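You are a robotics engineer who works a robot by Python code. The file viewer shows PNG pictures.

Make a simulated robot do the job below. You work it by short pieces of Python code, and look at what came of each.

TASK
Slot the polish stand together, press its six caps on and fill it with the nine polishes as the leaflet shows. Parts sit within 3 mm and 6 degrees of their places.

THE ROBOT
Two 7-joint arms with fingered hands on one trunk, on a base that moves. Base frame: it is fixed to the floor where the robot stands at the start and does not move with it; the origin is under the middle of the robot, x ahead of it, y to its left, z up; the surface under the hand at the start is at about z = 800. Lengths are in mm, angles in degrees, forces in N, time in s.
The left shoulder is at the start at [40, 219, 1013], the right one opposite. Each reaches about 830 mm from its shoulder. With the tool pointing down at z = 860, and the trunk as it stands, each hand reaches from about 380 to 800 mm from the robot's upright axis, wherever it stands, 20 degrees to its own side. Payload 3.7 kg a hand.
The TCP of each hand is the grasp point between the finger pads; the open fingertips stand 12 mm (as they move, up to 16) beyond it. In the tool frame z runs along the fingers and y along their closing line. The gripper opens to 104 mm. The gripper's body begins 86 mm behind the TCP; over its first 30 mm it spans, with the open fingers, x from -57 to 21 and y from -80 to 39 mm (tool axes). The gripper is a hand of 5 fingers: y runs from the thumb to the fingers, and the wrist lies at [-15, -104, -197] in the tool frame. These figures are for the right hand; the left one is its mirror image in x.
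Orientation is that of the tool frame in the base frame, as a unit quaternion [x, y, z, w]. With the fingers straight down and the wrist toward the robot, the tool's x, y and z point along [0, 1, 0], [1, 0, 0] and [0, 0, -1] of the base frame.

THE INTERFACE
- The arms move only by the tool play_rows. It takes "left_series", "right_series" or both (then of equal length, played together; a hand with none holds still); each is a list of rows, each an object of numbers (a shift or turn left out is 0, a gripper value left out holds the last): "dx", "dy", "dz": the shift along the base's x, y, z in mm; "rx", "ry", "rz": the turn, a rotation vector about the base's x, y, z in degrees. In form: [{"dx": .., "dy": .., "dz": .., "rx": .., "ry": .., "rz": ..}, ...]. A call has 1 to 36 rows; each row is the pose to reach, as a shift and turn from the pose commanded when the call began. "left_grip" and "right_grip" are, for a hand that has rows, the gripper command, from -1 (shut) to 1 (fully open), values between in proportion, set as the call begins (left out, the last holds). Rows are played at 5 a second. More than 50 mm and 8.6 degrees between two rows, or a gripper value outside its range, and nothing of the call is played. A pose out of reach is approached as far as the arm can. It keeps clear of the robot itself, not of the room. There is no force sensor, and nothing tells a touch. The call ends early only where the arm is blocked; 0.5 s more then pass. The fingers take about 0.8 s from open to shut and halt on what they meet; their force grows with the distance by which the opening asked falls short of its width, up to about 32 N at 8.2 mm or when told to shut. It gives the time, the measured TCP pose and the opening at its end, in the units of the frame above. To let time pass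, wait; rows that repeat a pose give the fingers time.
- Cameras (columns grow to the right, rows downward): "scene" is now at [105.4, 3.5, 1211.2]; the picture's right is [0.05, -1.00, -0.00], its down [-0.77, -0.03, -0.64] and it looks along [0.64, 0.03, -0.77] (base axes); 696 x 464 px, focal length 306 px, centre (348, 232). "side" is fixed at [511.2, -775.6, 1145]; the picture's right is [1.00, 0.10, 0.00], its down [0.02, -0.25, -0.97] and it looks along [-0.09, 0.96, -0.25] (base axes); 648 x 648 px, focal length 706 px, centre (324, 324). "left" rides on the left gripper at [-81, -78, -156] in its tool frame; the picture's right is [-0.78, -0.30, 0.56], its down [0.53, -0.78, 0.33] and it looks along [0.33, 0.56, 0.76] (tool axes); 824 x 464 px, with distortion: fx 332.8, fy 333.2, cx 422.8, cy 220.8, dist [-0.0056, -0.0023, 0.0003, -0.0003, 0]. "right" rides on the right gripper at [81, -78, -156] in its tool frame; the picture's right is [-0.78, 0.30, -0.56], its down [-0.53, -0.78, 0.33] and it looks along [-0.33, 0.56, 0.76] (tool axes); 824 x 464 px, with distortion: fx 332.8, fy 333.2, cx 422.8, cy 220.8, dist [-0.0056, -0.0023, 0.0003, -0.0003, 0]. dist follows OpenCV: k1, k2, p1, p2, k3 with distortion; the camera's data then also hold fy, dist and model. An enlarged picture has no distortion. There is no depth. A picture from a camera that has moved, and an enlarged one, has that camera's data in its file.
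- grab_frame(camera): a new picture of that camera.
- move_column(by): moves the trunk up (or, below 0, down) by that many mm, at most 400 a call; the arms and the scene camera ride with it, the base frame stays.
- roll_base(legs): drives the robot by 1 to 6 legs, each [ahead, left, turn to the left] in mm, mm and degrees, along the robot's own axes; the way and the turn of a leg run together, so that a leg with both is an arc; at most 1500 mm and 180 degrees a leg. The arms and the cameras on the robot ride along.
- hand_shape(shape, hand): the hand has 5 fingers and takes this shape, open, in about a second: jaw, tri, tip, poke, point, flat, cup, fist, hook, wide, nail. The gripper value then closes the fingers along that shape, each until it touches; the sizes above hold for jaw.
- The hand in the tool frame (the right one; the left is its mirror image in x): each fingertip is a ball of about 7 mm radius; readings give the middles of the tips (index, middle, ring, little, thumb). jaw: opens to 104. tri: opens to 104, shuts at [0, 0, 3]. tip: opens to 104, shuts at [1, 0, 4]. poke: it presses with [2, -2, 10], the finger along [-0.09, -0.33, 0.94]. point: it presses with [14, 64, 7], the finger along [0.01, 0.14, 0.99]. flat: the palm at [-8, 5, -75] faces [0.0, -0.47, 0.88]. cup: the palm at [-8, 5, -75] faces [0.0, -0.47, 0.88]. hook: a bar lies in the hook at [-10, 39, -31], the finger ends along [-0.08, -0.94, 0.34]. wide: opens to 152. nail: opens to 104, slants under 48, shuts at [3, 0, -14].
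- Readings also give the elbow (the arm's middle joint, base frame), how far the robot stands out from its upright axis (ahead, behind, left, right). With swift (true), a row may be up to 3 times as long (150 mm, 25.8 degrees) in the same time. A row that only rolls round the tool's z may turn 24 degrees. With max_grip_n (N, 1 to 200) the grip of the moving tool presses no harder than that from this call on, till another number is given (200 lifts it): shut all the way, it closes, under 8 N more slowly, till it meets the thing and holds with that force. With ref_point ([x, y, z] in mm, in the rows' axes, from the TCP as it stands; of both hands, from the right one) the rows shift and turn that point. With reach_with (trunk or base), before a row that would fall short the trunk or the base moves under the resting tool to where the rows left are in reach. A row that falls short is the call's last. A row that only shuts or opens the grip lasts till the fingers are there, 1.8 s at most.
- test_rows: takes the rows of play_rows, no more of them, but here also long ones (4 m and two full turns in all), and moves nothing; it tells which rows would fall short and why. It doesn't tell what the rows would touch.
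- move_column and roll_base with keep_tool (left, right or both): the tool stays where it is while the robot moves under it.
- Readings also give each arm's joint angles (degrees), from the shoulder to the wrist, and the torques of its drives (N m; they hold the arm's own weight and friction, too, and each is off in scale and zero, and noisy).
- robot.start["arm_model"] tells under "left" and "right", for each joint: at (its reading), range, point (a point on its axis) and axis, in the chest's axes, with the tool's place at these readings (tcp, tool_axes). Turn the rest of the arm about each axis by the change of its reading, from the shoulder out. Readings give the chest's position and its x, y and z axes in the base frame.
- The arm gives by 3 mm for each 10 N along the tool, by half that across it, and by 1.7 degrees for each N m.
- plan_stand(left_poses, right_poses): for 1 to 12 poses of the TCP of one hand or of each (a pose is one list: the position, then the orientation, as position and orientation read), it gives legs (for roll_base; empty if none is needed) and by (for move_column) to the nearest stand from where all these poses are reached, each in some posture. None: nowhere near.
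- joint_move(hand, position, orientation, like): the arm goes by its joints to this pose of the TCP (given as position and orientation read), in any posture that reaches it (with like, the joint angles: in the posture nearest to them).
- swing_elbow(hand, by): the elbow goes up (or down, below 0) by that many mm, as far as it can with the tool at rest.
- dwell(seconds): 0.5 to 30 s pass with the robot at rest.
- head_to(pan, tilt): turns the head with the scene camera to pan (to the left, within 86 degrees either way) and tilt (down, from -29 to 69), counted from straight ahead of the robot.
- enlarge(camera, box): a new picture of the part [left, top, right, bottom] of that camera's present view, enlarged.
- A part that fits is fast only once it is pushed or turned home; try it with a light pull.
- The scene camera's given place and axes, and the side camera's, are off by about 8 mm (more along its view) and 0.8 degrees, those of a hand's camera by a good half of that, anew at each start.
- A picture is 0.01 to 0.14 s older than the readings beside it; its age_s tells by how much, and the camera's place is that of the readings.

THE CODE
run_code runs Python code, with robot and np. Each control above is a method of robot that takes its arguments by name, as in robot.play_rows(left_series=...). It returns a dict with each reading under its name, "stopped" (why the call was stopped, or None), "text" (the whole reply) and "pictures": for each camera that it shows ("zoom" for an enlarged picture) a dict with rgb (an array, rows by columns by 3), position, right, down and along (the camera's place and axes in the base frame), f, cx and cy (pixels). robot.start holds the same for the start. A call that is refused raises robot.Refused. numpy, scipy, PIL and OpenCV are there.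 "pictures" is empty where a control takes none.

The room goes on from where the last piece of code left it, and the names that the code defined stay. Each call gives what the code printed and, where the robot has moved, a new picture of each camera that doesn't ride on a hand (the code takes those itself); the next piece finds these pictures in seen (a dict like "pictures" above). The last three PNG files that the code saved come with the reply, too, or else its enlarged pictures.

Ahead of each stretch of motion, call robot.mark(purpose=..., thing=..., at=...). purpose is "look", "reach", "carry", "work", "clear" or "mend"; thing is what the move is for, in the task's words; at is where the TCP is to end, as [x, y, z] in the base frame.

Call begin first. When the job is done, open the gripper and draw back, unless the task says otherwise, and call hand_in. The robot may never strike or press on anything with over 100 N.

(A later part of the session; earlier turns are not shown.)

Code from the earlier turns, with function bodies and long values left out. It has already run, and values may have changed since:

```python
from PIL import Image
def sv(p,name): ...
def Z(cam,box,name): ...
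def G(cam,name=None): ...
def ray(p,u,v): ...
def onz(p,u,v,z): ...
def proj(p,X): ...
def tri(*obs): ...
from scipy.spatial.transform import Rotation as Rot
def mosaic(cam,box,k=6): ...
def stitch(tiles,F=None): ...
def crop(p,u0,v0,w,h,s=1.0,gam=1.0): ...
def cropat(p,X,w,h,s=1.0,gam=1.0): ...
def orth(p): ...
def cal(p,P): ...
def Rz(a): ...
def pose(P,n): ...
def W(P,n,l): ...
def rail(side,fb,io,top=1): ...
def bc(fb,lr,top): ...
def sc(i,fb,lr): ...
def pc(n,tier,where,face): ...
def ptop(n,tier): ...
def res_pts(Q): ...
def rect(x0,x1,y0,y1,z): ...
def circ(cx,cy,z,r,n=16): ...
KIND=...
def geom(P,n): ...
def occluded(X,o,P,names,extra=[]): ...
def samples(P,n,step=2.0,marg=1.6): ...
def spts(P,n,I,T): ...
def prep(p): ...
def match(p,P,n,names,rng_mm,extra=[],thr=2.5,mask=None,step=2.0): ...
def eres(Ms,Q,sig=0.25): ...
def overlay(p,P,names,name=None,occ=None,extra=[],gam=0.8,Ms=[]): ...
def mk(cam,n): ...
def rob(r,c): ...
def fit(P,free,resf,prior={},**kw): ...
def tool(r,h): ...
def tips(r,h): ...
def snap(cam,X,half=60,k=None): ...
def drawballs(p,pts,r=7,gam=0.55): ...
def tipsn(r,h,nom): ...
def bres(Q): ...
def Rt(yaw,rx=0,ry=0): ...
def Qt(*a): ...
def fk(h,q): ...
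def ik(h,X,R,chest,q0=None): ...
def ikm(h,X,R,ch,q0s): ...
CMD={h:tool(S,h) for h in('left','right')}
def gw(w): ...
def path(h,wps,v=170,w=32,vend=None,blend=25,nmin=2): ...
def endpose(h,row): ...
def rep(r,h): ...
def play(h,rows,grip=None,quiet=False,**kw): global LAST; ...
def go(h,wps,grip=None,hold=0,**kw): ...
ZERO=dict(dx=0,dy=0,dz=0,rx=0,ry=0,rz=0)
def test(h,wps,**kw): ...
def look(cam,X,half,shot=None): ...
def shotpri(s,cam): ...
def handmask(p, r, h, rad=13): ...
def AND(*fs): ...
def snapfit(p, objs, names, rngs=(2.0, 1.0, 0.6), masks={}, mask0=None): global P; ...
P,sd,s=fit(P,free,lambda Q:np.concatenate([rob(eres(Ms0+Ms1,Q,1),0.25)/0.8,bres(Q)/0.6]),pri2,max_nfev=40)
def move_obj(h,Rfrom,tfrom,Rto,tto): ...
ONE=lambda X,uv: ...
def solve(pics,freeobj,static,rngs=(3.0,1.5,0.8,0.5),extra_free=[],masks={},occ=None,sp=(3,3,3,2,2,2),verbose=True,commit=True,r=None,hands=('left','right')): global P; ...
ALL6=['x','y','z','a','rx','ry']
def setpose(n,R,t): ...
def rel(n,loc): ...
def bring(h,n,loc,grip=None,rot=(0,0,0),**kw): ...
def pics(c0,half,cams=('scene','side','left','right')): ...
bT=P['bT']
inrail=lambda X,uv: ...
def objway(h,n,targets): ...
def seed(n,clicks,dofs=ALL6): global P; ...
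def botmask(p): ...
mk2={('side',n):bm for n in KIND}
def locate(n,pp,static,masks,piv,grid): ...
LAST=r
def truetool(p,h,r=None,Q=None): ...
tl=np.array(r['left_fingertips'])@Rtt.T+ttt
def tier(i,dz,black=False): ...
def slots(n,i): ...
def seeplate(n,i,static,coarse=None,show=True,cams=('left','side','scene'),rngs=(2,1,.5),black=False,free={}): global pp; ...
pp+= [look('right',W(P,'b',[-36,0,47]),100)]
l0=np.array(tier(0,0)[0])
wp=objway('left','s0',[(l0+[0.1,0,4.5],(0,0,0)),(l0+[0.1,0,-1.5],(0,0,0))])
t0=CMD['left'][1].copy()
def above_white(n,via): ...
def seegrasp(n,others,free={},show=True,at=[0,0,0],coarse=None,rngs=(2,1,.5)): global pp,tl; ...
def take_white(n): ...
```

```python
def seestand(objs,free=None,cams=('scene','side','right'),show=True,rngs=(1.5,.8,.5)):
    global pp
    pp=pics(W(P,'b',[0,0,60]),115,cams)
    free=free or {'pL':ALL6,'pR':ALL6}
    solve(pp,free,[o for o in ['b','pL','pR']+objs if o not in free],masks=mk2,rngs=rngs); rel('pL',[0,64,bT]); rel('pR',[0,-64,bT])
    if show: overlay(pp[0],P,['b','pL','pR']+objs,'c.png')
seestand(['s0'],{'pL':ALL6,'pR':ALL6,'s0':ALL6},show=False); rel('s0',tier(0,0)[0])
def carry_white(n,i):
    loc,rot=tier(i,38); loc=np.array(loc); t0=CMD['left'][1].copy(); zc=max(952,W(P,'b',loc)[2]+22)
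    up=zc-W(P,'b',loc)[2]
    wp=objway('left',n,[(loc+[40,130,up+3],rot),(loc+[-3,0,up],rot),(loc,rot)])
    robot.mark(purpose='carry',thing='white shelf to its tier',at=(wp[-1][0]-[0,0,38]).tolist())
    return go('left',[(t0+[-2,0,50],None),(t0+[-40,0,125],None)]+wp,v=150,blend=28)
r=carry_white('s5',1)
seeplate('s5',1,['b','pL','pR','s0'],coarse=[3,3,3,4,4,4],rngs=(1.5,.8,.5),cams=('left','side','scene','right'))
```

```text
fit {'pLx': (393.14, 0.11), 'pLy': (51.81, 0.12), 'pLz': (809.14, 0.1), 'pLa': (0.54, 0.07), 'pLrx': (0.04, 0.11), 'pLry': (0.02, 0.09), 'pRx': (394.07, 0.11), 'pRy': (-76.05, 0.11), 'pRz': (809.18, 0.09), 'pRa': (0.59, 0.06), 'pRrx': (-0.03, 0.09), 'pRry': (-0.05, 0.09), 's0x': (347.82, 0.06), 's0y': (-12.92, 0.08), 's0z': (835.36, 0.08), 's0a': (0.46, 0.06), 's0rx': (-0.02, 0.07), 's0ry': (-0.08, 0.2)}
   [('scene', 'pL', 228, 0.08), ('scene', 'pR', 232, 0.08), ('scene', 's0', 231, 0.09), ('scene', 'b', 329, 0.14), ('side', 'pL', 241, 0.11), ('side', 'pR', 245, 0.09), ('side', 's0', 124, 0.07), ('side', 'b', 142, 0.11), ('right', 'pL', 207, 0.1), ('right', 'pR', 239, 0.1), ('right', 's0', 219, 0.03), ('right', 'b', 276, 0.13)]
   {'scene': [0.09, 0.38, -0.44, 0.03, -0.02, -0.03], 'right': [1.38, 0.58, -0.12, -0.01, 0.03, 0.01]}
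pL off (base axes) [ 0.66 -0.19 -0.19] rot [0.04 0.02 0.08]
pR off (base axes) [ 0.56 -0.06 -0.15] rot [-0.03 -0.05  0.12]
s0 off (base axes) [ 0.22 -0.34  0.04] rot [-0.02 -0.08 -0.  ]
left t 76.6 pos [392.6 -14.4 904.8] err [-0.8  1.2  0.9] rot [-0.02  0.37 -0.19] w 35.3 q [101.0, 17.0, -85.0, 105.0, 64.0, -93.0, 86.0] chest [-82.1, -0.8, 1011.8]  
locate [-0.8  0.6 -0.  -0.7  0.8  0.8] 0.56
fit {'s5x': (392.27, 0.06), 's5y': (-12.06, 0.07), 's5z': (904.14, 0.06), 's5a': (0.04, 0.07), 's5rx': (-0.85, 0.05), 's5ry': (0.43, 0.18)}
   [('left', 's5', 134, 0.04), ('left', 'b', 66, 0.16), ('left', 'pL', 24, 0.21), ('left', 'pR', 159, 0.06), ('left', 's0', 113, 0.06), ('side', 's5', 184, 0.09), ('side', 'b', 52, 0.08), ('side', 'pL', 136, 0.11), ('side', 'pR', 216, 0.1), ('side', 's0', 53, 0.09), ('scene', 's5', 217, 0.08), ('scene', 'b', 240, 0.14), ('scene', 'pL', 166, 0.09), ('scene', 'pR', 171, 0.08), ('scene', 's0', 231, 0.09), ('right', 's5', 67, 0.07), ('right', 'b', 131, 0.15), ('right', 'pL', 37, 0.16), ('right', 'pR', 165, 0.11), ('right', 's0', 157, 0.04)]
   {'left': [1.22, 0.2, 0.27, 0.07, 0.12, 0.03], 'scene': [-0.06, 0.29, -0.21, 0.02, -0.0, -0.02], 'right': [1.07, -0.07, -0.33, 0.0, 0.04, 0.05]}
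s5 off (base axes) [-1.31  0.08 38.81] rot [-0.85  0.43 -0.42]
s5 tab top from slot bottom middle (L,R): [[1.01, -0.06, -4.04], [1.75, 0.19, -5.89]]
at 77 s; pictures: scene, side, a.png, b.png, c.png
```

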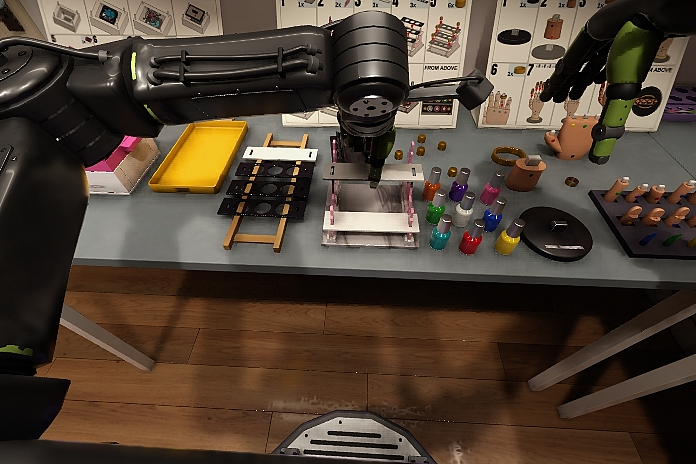

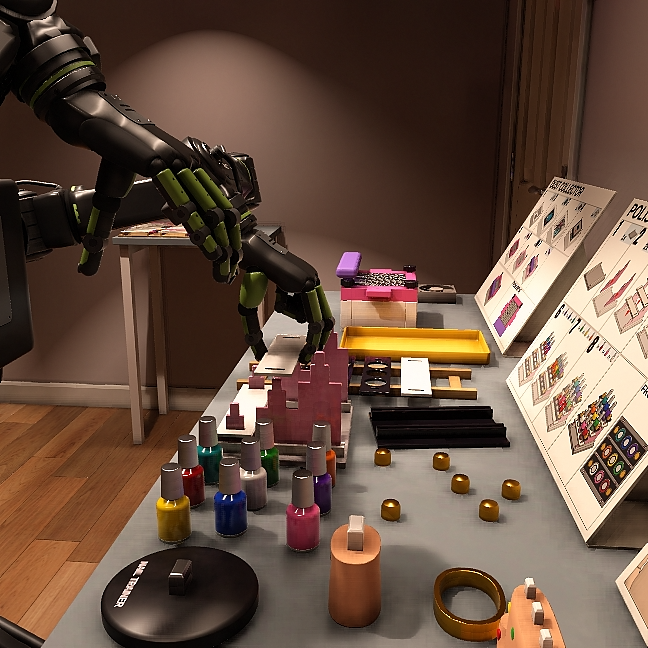

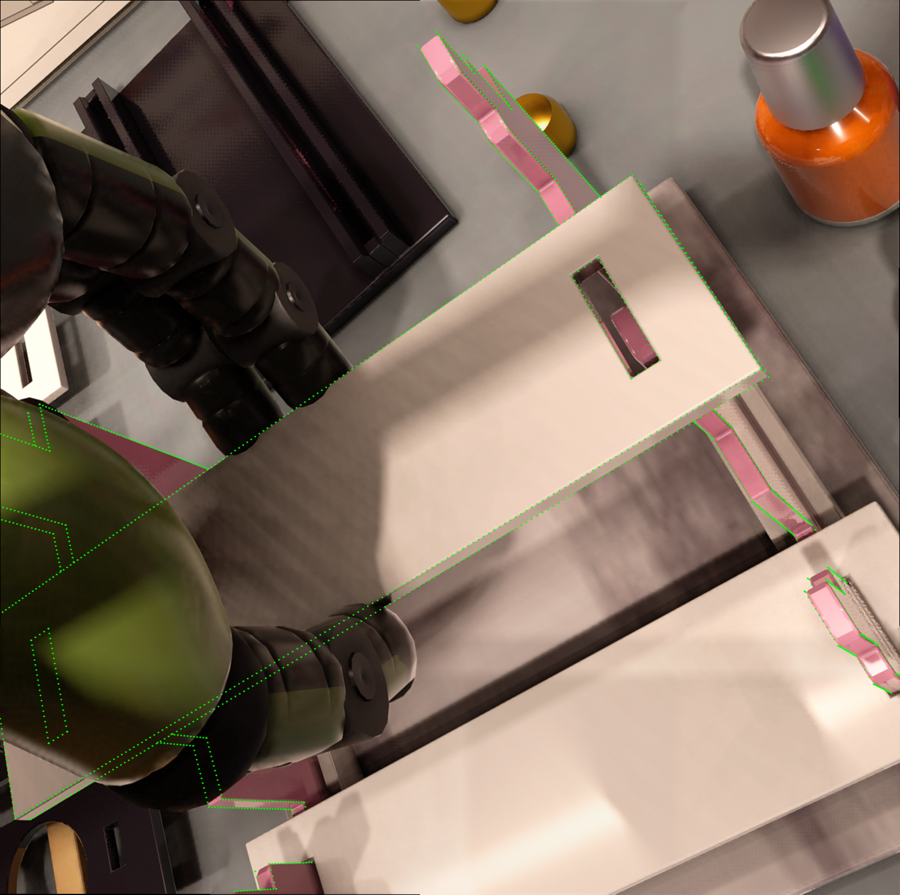

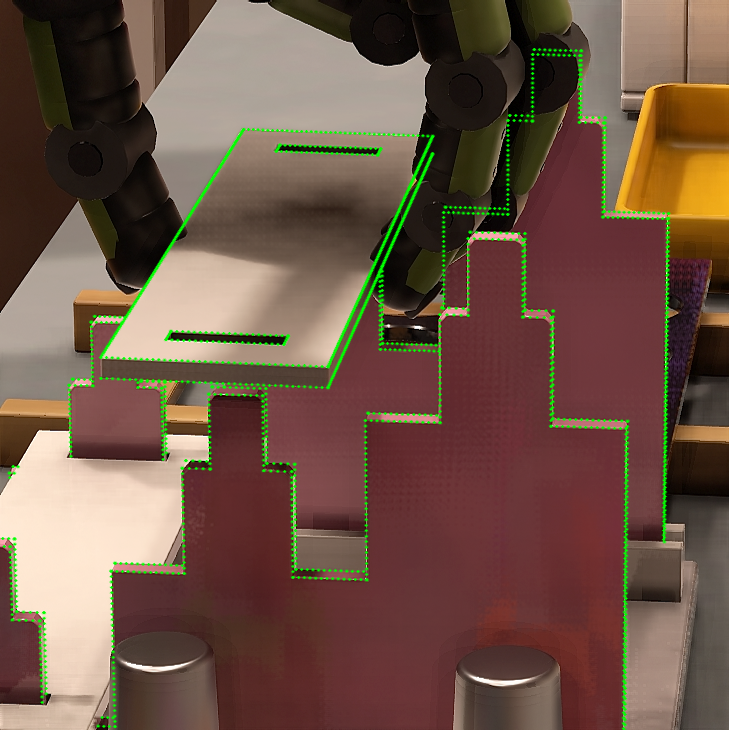

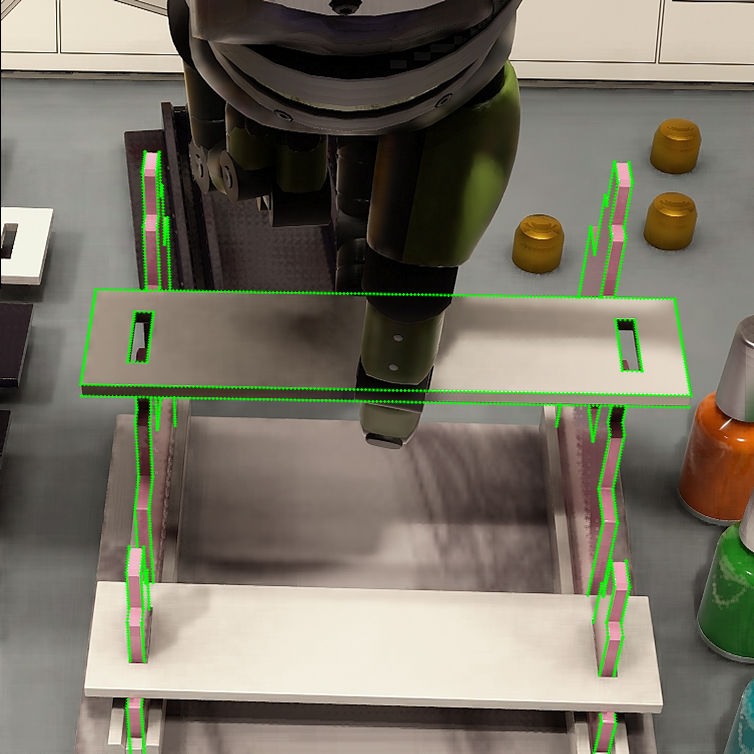

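```python
def lower(n,i,static,dz0,dz1,black=False,v=12,**kw):
    wp=objway('left',n,[tier(i,d,black) for d in ([dz0,dz1] if dz0 is not None else [dz1])])
    go('left',wp,v=v,w=5,blend=0.5,nmin=3)
    return seeplate(n,i,static,show=False,black=black,**kw)
st=['b','pL','pR','s0']
s=lower('s5',1,st,None,35.4)
if np.abs(s[:,1]).max()<0.9:
    robot.mark(purpose='work',thing='white shelf down over the middle tabs',at=(CMD['left'][1]-[0,0,36]).tolist())
    s=lower('s5',1,st,34.9,22.3,rngs=(3,1.5,.8,.5))
overlay(pp[1],P,['s5','pL','pR'],'b.png');
```

```text
left t 77.7 pos [395.4 -16.7 899.5] err [ 0.7 -1.1 -1. ] rot [-0.15  0.06 -0.02] w 35.3 q [101.0, 17.0, -86.0, 105.0, 63.0, -93.0, 86.0] chest [-82.1, -0.9, 1011.8]  
fit {'s5x': (394.1, 0.07), 's5y': (-12.74, 0.08), 's5z': (900.25, 0.07), 's5a': (0.67, 0.07), 's5rx': (-0.09, 0.06), 's5ry': (-0.3, 0.18)}
   [('left', 's5', 128, 0.08), ('left', 'b', 61, 0.22), ('left', 'pL', 23, 0.08), ('left', 'pR', 162, 0.09), ('left', 's0', 119, 0.08), ('side', 's5', 183, 0.06), ('side', 'b', 52, 0.08), ('side', 'pL', 112, 0.11), ('side', 'pR', 207, 0.1), ('side', 's0', 53, 0.09), ('scene', 's5', 212, 0.08), ('scene', 'b', 234, 0.13), ('scene', 'pL', 165, 0.09), ('scene', 'pR', 170, 0.08), ('scene', 's0', 231, 0.09)]
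   {'left': [2.2, 1.14, -1.55, -0.03, 0.11, 0.07], 'scene': [-0.1, 0.14, -0.5, 0.0, 0.01, -0.03]}
s5 off (base axes) [ 0.51 -0.62 34.92] rot [-0.09 -0.3   0.21]
s5 tab top from slot bottom middle (L,R): [[-0.2, 0.51, -1.01], [-0.87, 0.75, -1.17]]
left t 79.6 pos [395.1 -14.8 887.9] err [0.9 0.2 0. ] rot [-0.23  0.25 -0.21] w 35.3 q [99.0, 17.0, -86.0, 105.0, 62.0, -92.0, 86.0] chest [-82.1, -0.8, 1011.8]  
fit {'s5x': (394.18, 0.06), 's5y': (-12.52, 0.09), 's5z': (887.19, 0.07), 's5a': (0.2, 0.07), 's5rx': (-0.09, 0.06), 's5ry': (0.32, 0.19)}
   [('left', 's5', 129, 0.05), ('left', 'b', 80, 0.28), ('left', 'pL', 23, 0.33), ('left', 'pR', 173, 0.12), ('left', 's0', 107, 0.05), ('side', 's5', 172, 0.06), ('side', 'b', 51, 0.08), ('side', 'pL', 109, 0.11), ('side', 'pR', 203, 0.09), ('side', 's0', 44, 0.1), ('scene', 's5', 201, 0.11), ('scene', 'b', 185, 0.21), ('scene', 'pL', 180, 0.07), ('scene', 'pR', 186, 0.17), ('scene', 's0', 231, 0.1)]
   {'left': [0.16, 0.92, 0.17, 0.09, 0.11, -0.05], 'scene': [-0.56, -0.07, -0.03, -0.02, 0.04, -0.11]}
s5 off (base axes) [ 0.59 -0.4  21.87] rot [-0.09  0.32 -0.27]
s5 tab top from slot bottom middle (L,R): [[-0.83, 0.27, 12.04], [-0.44, 0.51, 11.89]]
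at 80 s; pictures: scene, side, b.png
```

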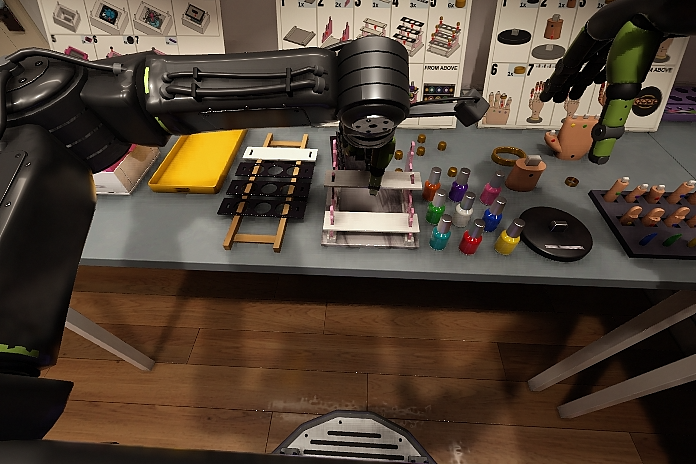

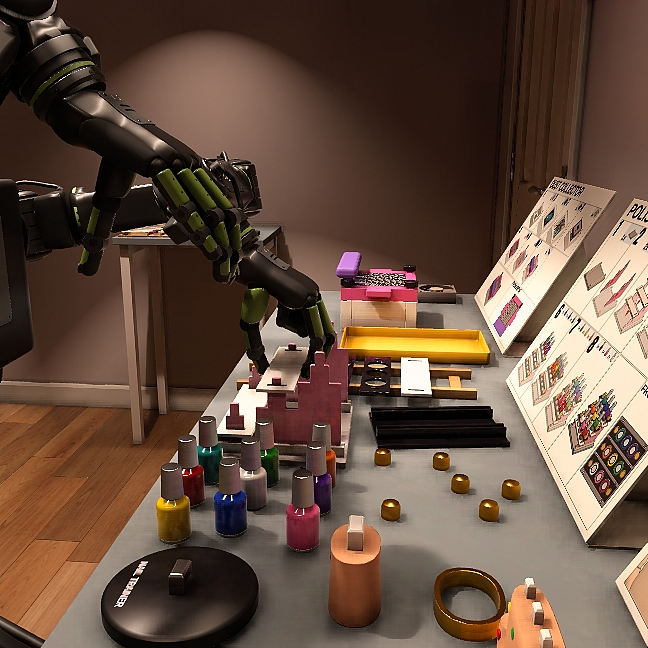

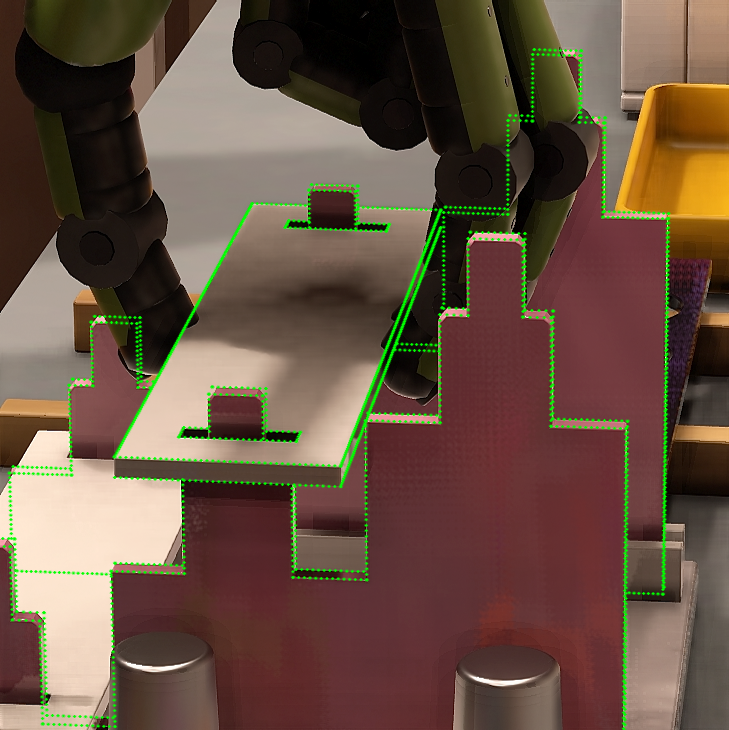

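```python
s=lower('s5',1,st,21.2,15,rngs=(3,1.5,.8,.5))
if s[:,2].min()>17 and abs(P['s5rx'])<1.5:
    s=lower('s5',1,st,None,-1.5,v=22,rngs=(3,1.5,.8,.5))
overlay(pp[1],P,['s5','pL','pR'],'b.png');
```

```text
left t 80.9 pos [393.6 -13.5 881.2] err [-0.   1.1  0.2] rot [-0.32  0.08 -0.38] w 35.3 q [100.0, 17.0, -88.0, 106.0, 62.0, -92.0, 87.0] chest [-82.6, -1.3, 1009.7]  
fit {'s5x': (392.67, 0.07), 's5y': (-11.73, 0.08), 's5z': (881.32, 0.08), 's5a': (0.36, 0.07), 's5rx': (-2.79, 0.07), 's5ry': (-0.06, 0.19)}
   [('left', 's5', 131, 0.04), ('left', 'b', 79, 0.09), ('left', 'pL', 20, 0.2), ('left', 'pR', 182, 0.07), ('left', 's0', 102, 0.03), ('side', 's5', 165, 0.1), ('side', 'b', 50, 0.08), ('side', 'pL', 131, 0.2), ('side', 'pR', 205, 0.1), ('side', 's0', 44, 0.24), ('scene', 's5', 203, 0.12), ('scene', 'b', 165, 0.17), ('scene', 'pL', 196, 0.08), ('scene', 'pR', 191, 0.07), ('scene', 's0', 231, 0.08)]
   {'left': [1.24, 0.61, -0.23, 0.09, 0.1, 0.04], 'scene': [0.22, -0.02, -0.39, -0.01, -0.03, -0.0]}
s5 off (base axes) [-0.91  0.4  16.  ] rot [-2.79 -0.06 -0.11]
s5 tab top from slot bottom middle (L,R): [[0.91, -1.27, 20.89], [0.94, -0.88, 14.71]]
at 81 s; pictures: scene, side, b.png
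```

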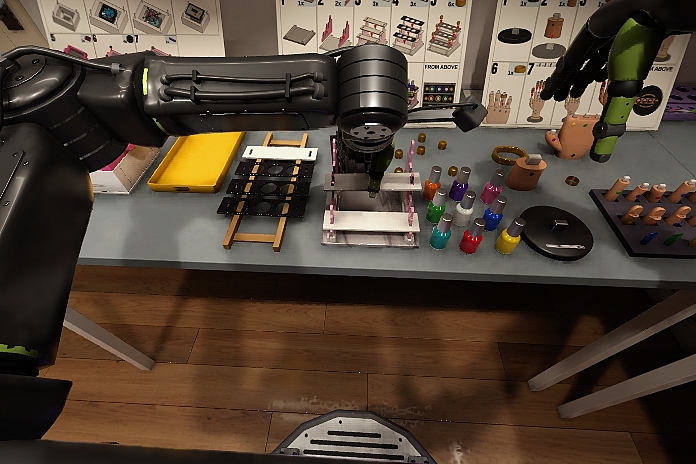

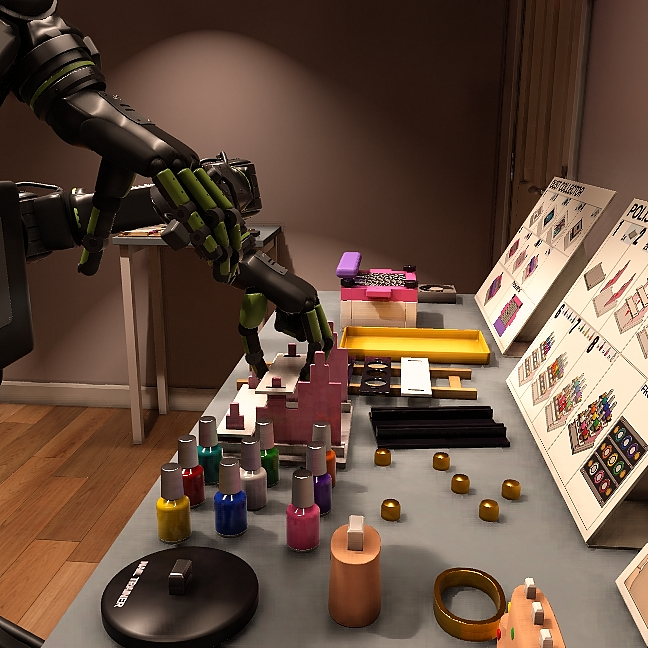

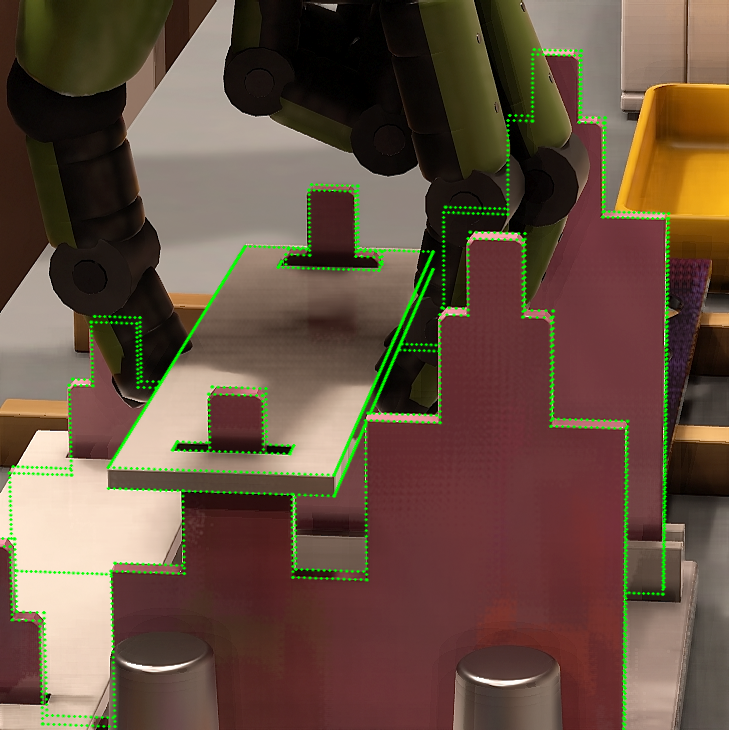

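```python
t0=CMD['left'][1].copy()
r=go('left',[(t0+[0.9,-0.2,0],None),(t0+[0.8,-0.2,-3],None)],v=6,blend=0.3)
P['s5x']+=1; P['s5z']-=3.7; P['s5rx']=-0.7
s=seeplate('s5',1,st,show=False,coarse=[5,1,1.5,1.5,1,3],rngs=(1.5,.8,.5))
if s[:,2].min()>17:
    s=lower('s5',1,st,None,-1.5,v=22,rngs=(3,1.5,.8,.5))
overlay(pp[1],P,['s5','pL','pR'],'b.png');
```

```text
left t 82.2 pos [393.9 -15.7 878.9] err [-0.5 -0.9  0.9] rot [-0.32  0.08 -0.38] w 35.8 q [99.0, 17.0, -88.0, 106.0, 62.0, -91.0, 87.0] chest [-82.6, -1.3, 1009.7]  
locate [ 0.2 -0.1  0.2  0.4 -0.8  0. ] 0.36
fit {'s5x': (393.52, 0.07), 's5y': (-12.4, 0.08), 's5z': (877.57, 0.08), 's5a': (0.15, 0.07), 's5rx': (-0.57, 0.07), 's5ry': (-0.33, 0.2)}
   [('left', 's5', 126, 0.05), ('left', 'b', 89, 0.22), ('left', 'pL', 19, 0.1), ('left', 'pR', 192, 0.11), ('left', 's0', 102, 0.03), ('side', 's5', 144, 0.1), ('side', 'b', 50, 0.08), ('side', 'pL', 128, 0.12), ('side', 'pR', 206, 0.09), ('side', 's0', 44, 0.11), ('scene', 's5', 203, 0.12), ('scene', 'b', 159, 0.19), ('scene', 'pL', 193, 0.09), ('scene', 'pR', 201, 0.14), ('scene', 's0', 231, 0.1)]
   {'left': [-0.29, 1.12, -0.67, 0.08, 0.1, -0.02], 'scene': [-0.22, -0.11, 0.07, -0.02, 0.01, -0.09]}
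s5 off (base axes) [-0.06 -0.28 12.24] rot [-0.58 -0.33 -0.31]
s5 tab top from slot bottom middle (L,R): [[-0.08, -0.02, 22.22], [0.4, 0.22, 20.97]]
left t 83.7 pos [394.6 -14.1 866.7] err [0.1 0.4 2.5] rot [-0.33 -0.18  0.05] w 35.8 q [98.0, 17.0, -89.0, 106.0, 60.0, -91.0, 88.0] chest [-82.8, -1.3, 1009.8]  
fit {'s5x': (393.74, 0.07), 's5y': (-11.94, 0.08), 's5z': (865.31, 0.07), 's5a': (0.63, 0.07), 's5rx': (-0.02, 0.06), 's5ry': (-0.02, 0.2)}
   [('left', 's5', 125, 0.05), ('left', 'b', 97, 0.1), ('left', 'pL', 17, 0.09), ('left', 'pR', 211, 0.07), ('left', 's0', 93, 0.04), ('side', 's5', 139, 0.09), ('side', 'b', 44, 0.07), ('side', 'pL', 133, 0.11), ('side', 'pR', 197, 0.11), ('side', 's0', 28, 0.14), ('scene', 's5', 199, 0.08), ('scene', 'b', 136, 0.12), ('scene', 'pL', 200, 0.09), ('scene', 'pR', 221, 0.08), ('scene', 's0', 231, 0.09)]
   {'left': [0.35, 1.15, -0.28, 0.05, 0.07, -0.01], 'scene': [0.06, -0.11, -0.22, -0.02, -0.01, -0.05]}
s5 off (base axes) [ 0.16  0.19 -0.02] rot [-0.02 -0.02  0.16]
s5 tab top from slot bottom middle (L,R): [[0.14, -0.32, 33.85], [-0.44, -0.08, 33.85]]
at 84 s; pictures: scene, side, b.png
```

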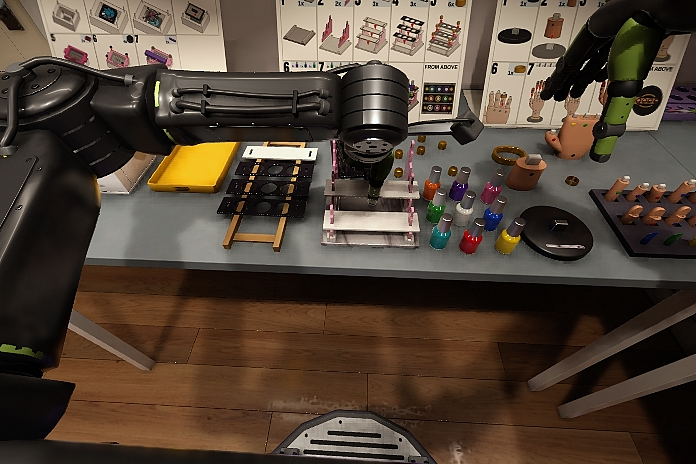

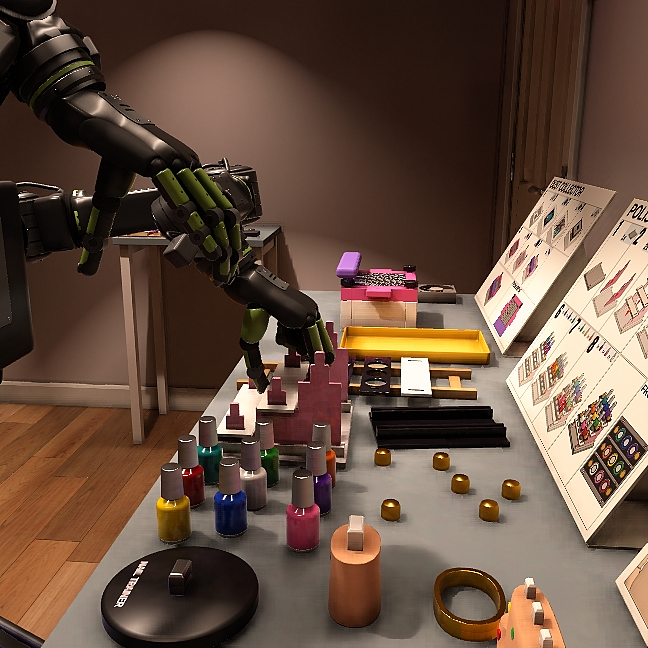

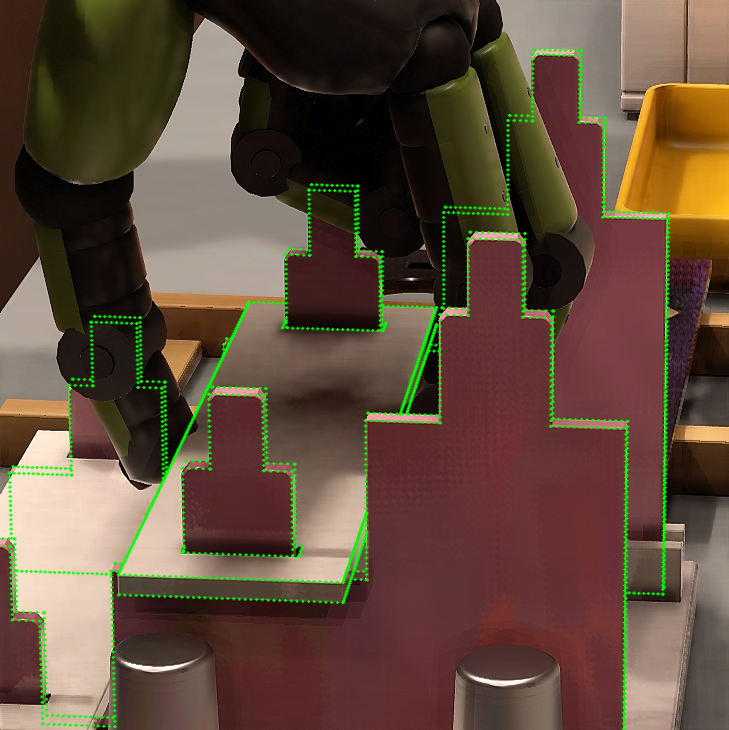

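```python
t0=CMD['left'][1].copy()
robot.mark(purpose='clear',thing='white shelf on the middle tier',at=(t0+[0,0,60]).tolist())
r=play('left',[ZERO,dict(ZERO,dz=0.5),dict(ZERO,dz=1.5)],grip=gw(47))
def above_white(n,via):
    g=W(P,n,[5,-3,0]); g[2]=818.7; Rg=Rt(P[n+'a']+0.2,0,-1.0)
    robot.mark(purpose='reach',thing='white shelf',at=g.tolist())
    return go('left',via+[(g+[0,0,60],Rg),(g+[0,0,16],Rg)],v=190,blend=35)
r=above_white('s4',[([t0[0],t0[1],962],None),([470,100,958],Rt(0))])
seegrasp('s4',['s4','s3'],show=False)
r=take_white('s4')
seegrasp('s4',['s4','s3'],free={'s4':ALL6},coarse=['s4'])
```

```text
left t 85.4 pos [393.7 -14.9 867.3] err [-0.8 -0.4  1.6] rot [-0.08 -0.1  -0.1 ] w 46.0 q [98.0, 17.0, -89.0, 106.0, 60.0, -92.0, 88.0] chest [-82.6, -1.3, 1009.7]  
left t 88.8 pos [556.  179.5 835.3] err [0.7 2.1 0.6] rot [-0.08  0.11 -0.3 ] w 46.3 q [89.0, 36.0, -85.0, 80.0, 61.0, -68.0, 48.0] chest [-82.0, -1.1, 1014.8]  
fit {}
   [('left', 's4', 153, 0.06), ('left', 's3', 66, 0.04), ('side', 's4', 223, 0.09), ('side', 's3', 232, 0.14), ('scene', 's4', 252, 0.1), ('scene', 's3', 291, 0.13)]
   {'left': [0.63, 0.25, 0.08, -0.01, 0.05, 0.04], 'scene': [0.14, -0.11, -0.12, -0.02, -0.02, 0.01]}
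true-cmd [0.33 1.7  0.  ] [-0.1   0.16 -0.34]
tips in s4 [[34.9, -10.6, 13.9], [35.7, 7.9, 13.3], [-25.3, 0.1, 14.0]]
left t 90.2 pos [557.6 177.  818.5] err [ 0.  -0.4  0.4] rot [-0.08  0.11 -0.3 ] w 46.3 q [87.0, 35.0, -85.0, 80.0, 59.0, -66.0, 49.0] chest [-82.0, -1.1, 1014.8]  
left t 91.8 pos [556.8 177.5 817.2] err [ 0.2  0.1 -0.9] rot [-0.08  0.11 -0.3 ] w 35.6 q [87.0, 35.0, -85.0, 81.0, 59.0, -66.0, 50.0] chest [-82.0, -1.1, 1014.8]  
locate [ 0.   0.  -0.4 -1.  -0.7  0. ] 0.22
fit {'s4x': (555.75, 0.06), 's4y': (179.41, 0.13), 's4z': (817.33, 0.08), 's4a': (-0.97, 0.06), 's4rx': (-0.01, 0.05), 's4ry': (0.0, 0.18)}
   [('left', 's4', 136, 0.06), ('left', 's3', 52, 0.05), ('side', 's4', 208, 0.06), ('side', 's3', 177, 0.14), ('scene', 's4', 234, 0.09), ('scene', 's3', 291, 0.1)]
   {'left': [-0.04, -0.49, -0.2, 0.04, 0.01, 0.04], 'scene': [0.09, 0.03, -0.21, -0.01, -0.01, 0.01]}
true-cmd [ 0.59 -0.24 -0.51] [-0.07  0.1  -0.36]
tips in s4 [[25.5, -10.2, -2.7], [26.4, 6.6, -3.1], [-24.8, -3.1, -3.0]]
at 92 s; pictures: scene, side, a.png, b.png
```

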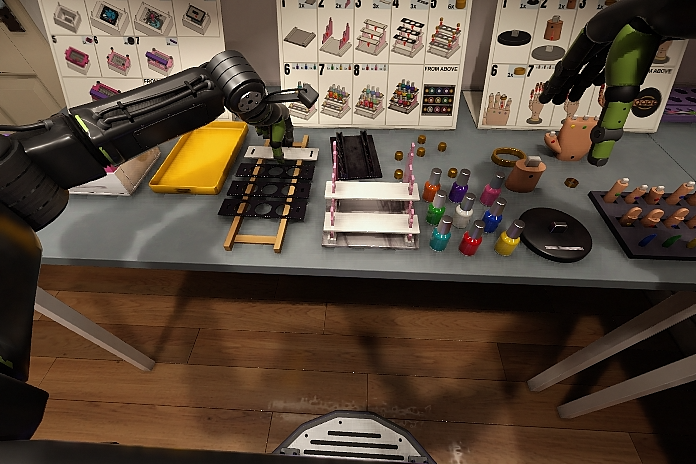

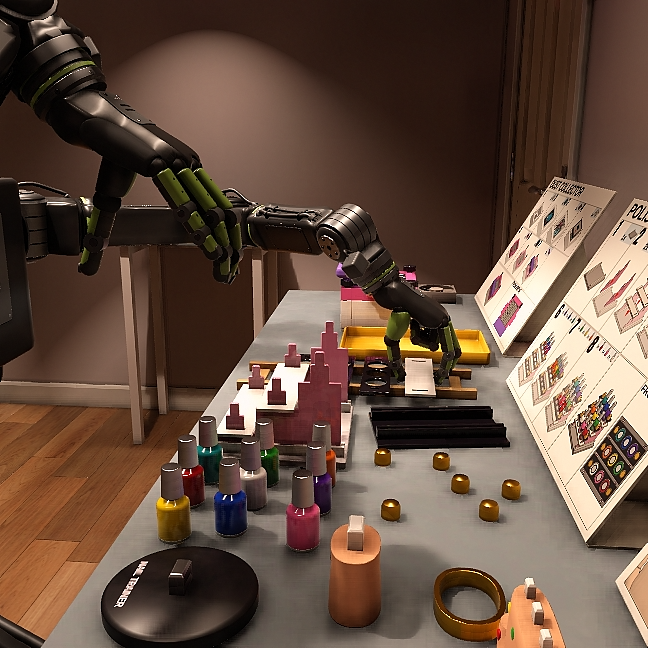

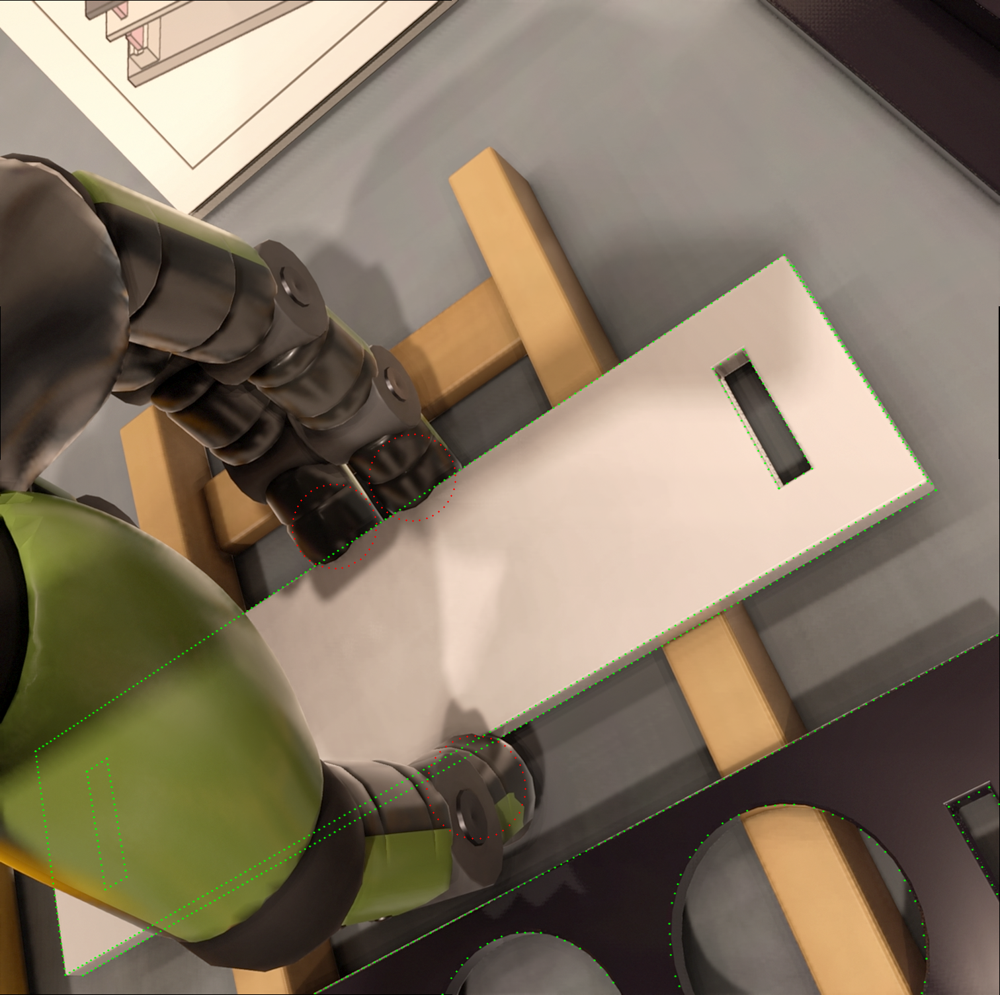

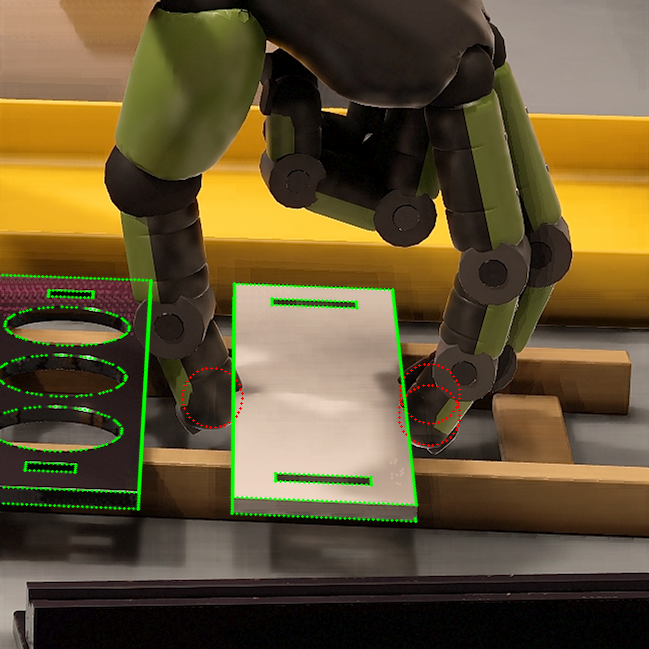

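```python
st=['b','pL','pR','s0','s5']
seestand(['s0','s5'],{'pL':ALL6,'pR':ALL6,'s5':ALL6,'s0':ALL6},show=False); rel('s5',tier(1,0)[0])
def lower(n,i,static,dz0,dz1,black=False,v=12,gain=0.75,**kw):
    Rb,tb=pose(P,'b'); cur=Rb.T@(pose(P,n)[1]-tb); tg=[]
    for d in ([dz0,dz1] if dz0 is not None else [dz1]):
        l,ro=tier(i,d,black); l=np.array(l); e=l[:2]-cur[:2]; l[:2]-=np.sign(e)*np.minimum(np.abs(e)*(1-gain),0.25); tg.append((l,ro))
    go('left',objway('left',n,tg),v=v,w=5,blend=0.5,nmin=3)
    return seeplate(n,i,static,show=False,black=black,**kw)
r=carry_white('s4',2)
s=seeplate('s4',2,st,coarse=[3,3,3,4,4,4],rngs=(1.5,.8,.5),cams=('left','side','scene','right'),show=False)
s=lower('s4',2,st,None,35.4)
if np.abs(s[:,1]).max()<0.9:
    robot.mark(purpose='work',thing='white shelf down over the top tabs',at=(CMD['left'][1]-[0,0,36]).tolist())
    s=lower('s4',2,st,34.9,22.3,rngs=(3,1.5,.8,.5))
overlay(pp[1],P,['s4','pL','pR'],'b.png');
```

```text
fit {'pLx': (393.13, 0.12), 'pLy': (51.76, 0.14), 'pLz': (809.16, 0.11), 'pLa': (0.49, 0.08), 'pLrx': (0.0, 0.12), 'pLry': (-0.01, 0.09), 'pRx': (393.95, 0.11), 'pRy': (-75.87, 0.12), 'pRz': (809.14, 0.1), 'pRa': (0.58, 0.07), 'pRrx': (0.09, 0.1), 'pRry': (-0.02, 0.09), 's5x': (393.26, 0.06), 's5y': (-11.99, 0.09), 's5z': (865.29, 0.08), 's5a': (0.6, 0.06), 's5rx': (-0.01, 0.06), 's5ry': (0.02, 0.19), 's0x': (347.67, 0.07), 's0y': (-12.9, 0.08), 's0z': (835.26, 0.08), 's0a': (0.54, 0.07), 's0rx': (-0.02, 0.07), 's0ry': (-0.02, 0.22)}
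   [('scene', 'pL', 212, 0.06), ('scene', 'pR', 220, 0.08), ('scene', 's5', 234, 0.11), ('scene', 's0', 232, 0.09), ('scene', 'b', 206, 0.14), ('side', 'pL', 217, 0.1), ('side', 'pR', 224, 0.1), ('side', 's5', 187, 0.04), ('side', 's0', 106, 0.04), ('side', 'b', 134, 0.11), ('right', 'pL', 65, 0.09), ('right', 'pR', 219, 0.14), ('right', 's5', 169, 0.15), ('right', 's0', 141, 0.05), ('right', 'b', 189, 0.15)]
   {'scene': [0.11, -0.0, -0.24, -0.02, -0.02, -0.03], 'right': [1.5, -0.02, -1.2, 0.02, 0.06, 0.06]}
pL off (base axes) [ 0.66 -0.24 -0.17] rot [ 0.   -0.01  0.02]
pR off (base axes) [ 0.44  0.13 -0.18] rot [ 0.09 -0.02  0.12]
s5 off (base axes) [-0.25  0.13 -0.04] rot [-0.01  0.02  0.13]
left t 96.0 pos [440.9 -12.2 935.7] err [0.5 1.5 1.6] rot [-0.02  0.36 -0.33] w 35.2 q [104.0, 15.0, -84.0, 93.0, 67.0, -90.0, 77.0] chest [-81.4, -1.3, 1008.1]  
locate [-0.5  0.2 -0.1  0.4  1.9  1. ] 0.45
fit {'s4x': (439.83, 0.07), 's4y': (-10.5, 0.07), 's4z': (934.17, 0.06), 's4a': (0.33, 0.07), 's4rx': (-0.52, 0.05), 's4ry': (0.25, 0.15)}
   [('left', 's4', 134, 0.06), ('left', 'b', 78, 0.05), ('left', 'pL', 15, 0.18), ('left', 'pR', 80, 0.09), ('left', 's0', 13, 0.22), ('left', 's5', 123, 0.08), ('side', 's4', 182, 0.09), ('side', 'b', 21, 0.24), ('side', 'pL', 116, 0.11), ('side', 'pR', 127, 0.14), ('side', 's5', 107, 0.05), ('scene', 's4', 223, 0.06), ('scene', 'b', 52, 0.11), ('scene', 'pL', 145, 0.08), ('scene', 'pR', 140, 0.09), ('scene', 's5', 233, 0.11), ('right', 's4', 148, 0.05), ('right', 'b', 98, 0.12), ('right', 'pL', 64, 0.16), ('right', 'pR', 105, 0.09), ('right', 's0', 25, 0.16), ('right', 's5', 135, 0.05)]
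   {'left': [1.11, 0.75, 0.5, 0.0, 0.12, 0.06], 'scene': [0.15, 0.08, -0.31, -0.01, -0.02, -0.03], 'right': [1.21, 0.57, -1.1, -0.02, 0.04, -0.02]}
s4 off (base axes) [ 0.34  1.21 38.84] rot [-0.52  0.25 -0.13]
s4 tab top from slot bottom middle (L,R): [[-0.32, -1.27, -4.44], [-0.27, -0.99, -5.6]]
left t 97.1 pos [440.7 -16.2 931.8] err [ 0.5 -1.5  1.2] rot [-0.38  0.12 -0.35] w 35.8 q [103.0, 15.0, -85.0, 93.0, 66.0, -90.0, 78.0] chest [-81.4, -1.3, 1008.1]  
fit {'s4x': (439.56, 0.07), 's4y': (-11.87, 0.08), 's4z': (930.39, 0.07), 's4a': (0.4, 0.08), 's4rx': (-0.69, 0.06), 's4ry': (-0.45, 0.18)}
   [('left', 's4', 133, 0.04), ('left', 'b', 50, 0.28), ('left', 'pL', 13, 0.15), ('left', 'pR', 78, 0.1), ('left', 's0', 12, 0.19), ('left', 's5', 114, 0.1), ('side', 's4', 182, 0.09), ('side', 'b', 21, 0.24), ('side', 'pL', 112, 0.12), ('side', 'pR', 120, 0.15), ('side', 's5', 107, 0.05), ('scene', 's4', 218, 0.07), ('scene', 'b', 52, 0.13), ('scene', 'pL', 137, 0.08), ('scene', 'pR', 138, 0.09), ('scene', 's5', 233, 0.1)]
   {'left': [0.86, 0.09, 0.95, 0.06, 0.11, 0.04], 'scene': [0.08, 0.02, -0.41, -0.01, -0.02, -0.04]}
s4 off (base axes) [ 0.05 -0.16 35.06] rot [-0.69 -0.45 -0.06]
s4 tab top from slot bottom middle (L,R): [[-0.04, 0.09, -0.45], [-0.15, 0.36, -1.99]]
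left t 98.9 pos [440.  -14.2 919.4] err [-0.1  0.4  1.6] rot [-0.02 -0.09 -0.13] w 35.8 q [102.0, 15.0, -86.0, 93.0, 65.0, -90.0, 78.0] chest [-81.3, -1.3, 1008.1]  
fit {'s4x': (439.65, 0.07), 's4y': (-11.63, 0.09), 's4z': (917.28, 0.07), 's4a': (0.36, 0.07), 's4rx': (0.38, 0.06), 's4ry': (-0.24, 0.18)}
   [('left', 's4', 124, 0.05), ('left', 'b', 44, 0.09), ('left', 'pL', 12, 0.13), ('left', 'pR', 85, 0.1), ('left', 's0', 12, 0.2), ('left', 's5', 102, 0.05), ('side', 's4', 170, 0.09), ('side', 'b', 21, 0.17), ('side', 'pL', 95, 0.12), ('side', 'pR', 115, 0.12), ('side', 's5', 98, 0.04), ('scene', 's4', 201, 0.06), ('scene', 'b', 53, 0.15), ('scene', 'pL', 134, 0.08), ('scene', 'pR', 129, 0.11), ('scene', 's5', 233, 0.11)]
   {'left': [0.37, 0.19, -0.02, 0.06, 0.09, 0.07], 'scene': [0.11, 0.06, -0.44, -0.02, -0.02, -0.04]}
s4 off (base axes) [ 0.15  0.09 21.96] rot [ 0.38 -0.24 -0.11]
s4 tab top from slot bottom middle (L,R): [[-0.11, -0.17, 11.46], [-0.12, 0.1, 12.31]]
at 99 s; pictures: scene, side, b.png
```

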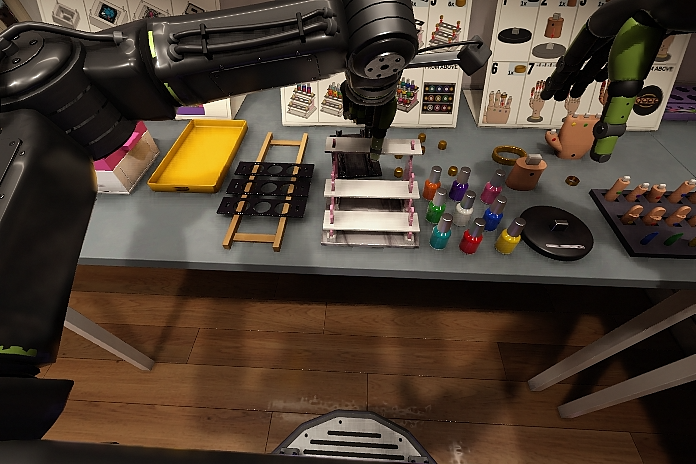

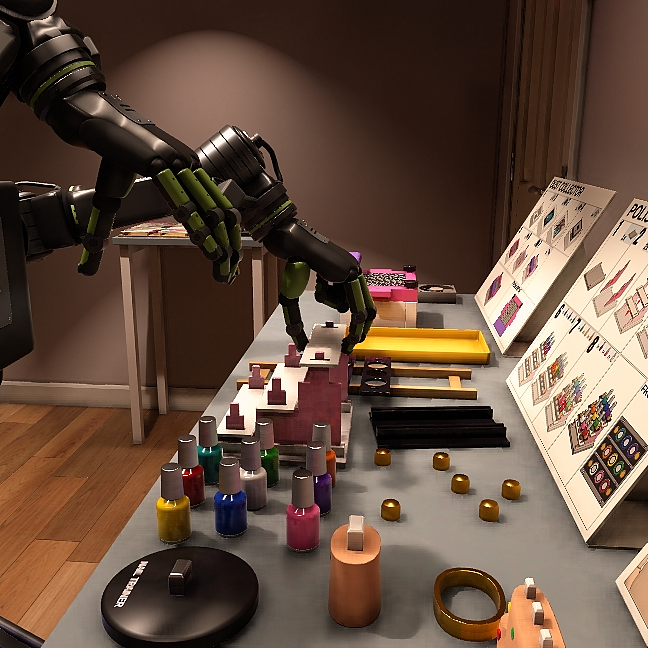

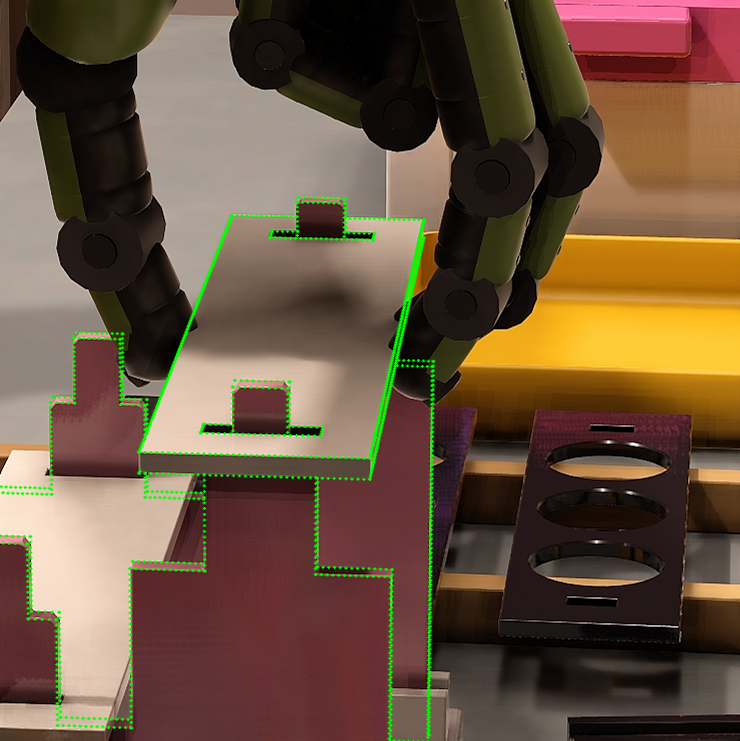

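```python
t0=CMD['left'][1].copy()
r=go('left',[(t0+[0,0,-7],None)],v=14); P['s4z']-=7
s=seeplate('s4',2,st,show=False,rngs=(3,1.5,.8,.5))
if s[:,2].min()>17 and abs(P['s4rx'])<1.5:
    s=lower('s4',2,st,None,-1.5,v=22,rngs=(3,1.5,.8,.5))
overlay(pp[1],P,['s4','pL','pR'],'b.png');
```

```text
left t 100.1 pos [440.3 -14.8 910.8] err [ 0.2 -0.2  0. ] rot [-0.02 -0.09 -0.13] w 35.8 q [102.0, 15.0, -86.0, 94.0, 64.0, -90.0, 78.0] chest [-81.3, -1.4, 1008.1]  
fit {'s4x': (439.36, 0.06), 's4y': (-11.6, 0.09), 's4z': (910.21, 0.07), 's4a': (0.34, 0.07), 's4rx': (0.41, 0.06), 's4ry': (-0.25, 0.18)}
   [('left', 's4', 117, 0.05), ('left', 'b', 42, 0.12), ('left', 'pL', 14, 0.08), ('left', 'pR', 94, 0.11), ('left', 's0', 13, 0.22), ('left', 's5', 104, 0.07), ('side', 's4', 171, 0.1), ('side', 'b', 21, 0.14), ('side', 'pL', 85, 0.14), ('side', 'pR', 118, 0.11), ('side', 's5', 77, 0.04), ('scene', 's4', 202, 0.07), ('scene', 'b', 53, 0.14), ('scene', 'pL', 134, 0.09), ('scene', 'pR', 131, 0.11), ('scene', 's5', 233, 0.12)]
   {'left': [0.9, 0.83, -0.51, -0.01, 0.13, -0.01], 'scene': [0.08, 0.08, -0.35, -0.02, -0.02, -0.03]}
s4 off (base axes) [-0.15  0.11 14.89] rot [ 0.41 -0.25 -0.12]
s4 tab top from slot bottom middle (L,R): [[0.2, -0.14, 18.49], [0.23, 0.13, 19.41]]
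left t 101.6 pos [441.1 -14.5 895.2] err [0.9 0.2 0.8] rot [-0.17  0.07 -0.14] w 35.9 q [100.0, 15.0, -87.0, 94.0, 63.0, -89.0, 79.0] chest [-81.5, -1.3, 1008.2]  
fit {'s4x': (439.5, 0.05), 's4y': (-11.96, 0.08), 's4z': (895.28, 0.07), 's4a': (0.44, 0.06), 's4rx': (0.03, 0.06), 's4ry': (-0.07, 0.19)}
   [('left', 's4', 120, 0.06), ('left', 'b', 26, 0.06), ('left', 'pL', 14, 0.18), ('left', 'pR', 104, 0.11), ('left', 's0', 13, 0.09), ('left', 's5', 91, 0.06), ('side', 's4', 182, 0.05), ('side', 'b', 21, 0.14), ('side', 'pL', 72, 0.13), ('side', 'pR', 109, 0.14), ('side', 's5', 50, 0.06), ('scene', 's4', 195, 0.07), ('scene', 'b', 54, 0.15), ('scene', 'pL', 131, 0.08), ('scene', 'pR', 128, 0.1), ('scene', 's5', 233, 0.11)]
   {'left': [0.75, 0.67, 0.76, 0.04, 0.07, 0.07], 'scene': [0.13, 0.09, -0.36, -0.02, -0.02, -0.04]}
s4 off (base axes) [-0.01 -0.25 -0.05] rot [ 0.03 -0.07 -0.03]
s4 tab top from slot bottom middle (L,R): [[0.14, 0.13, 33.86], [-0.05, 0.4, 33.91]]
at 102 s; pictures: scene, side, b.png
```

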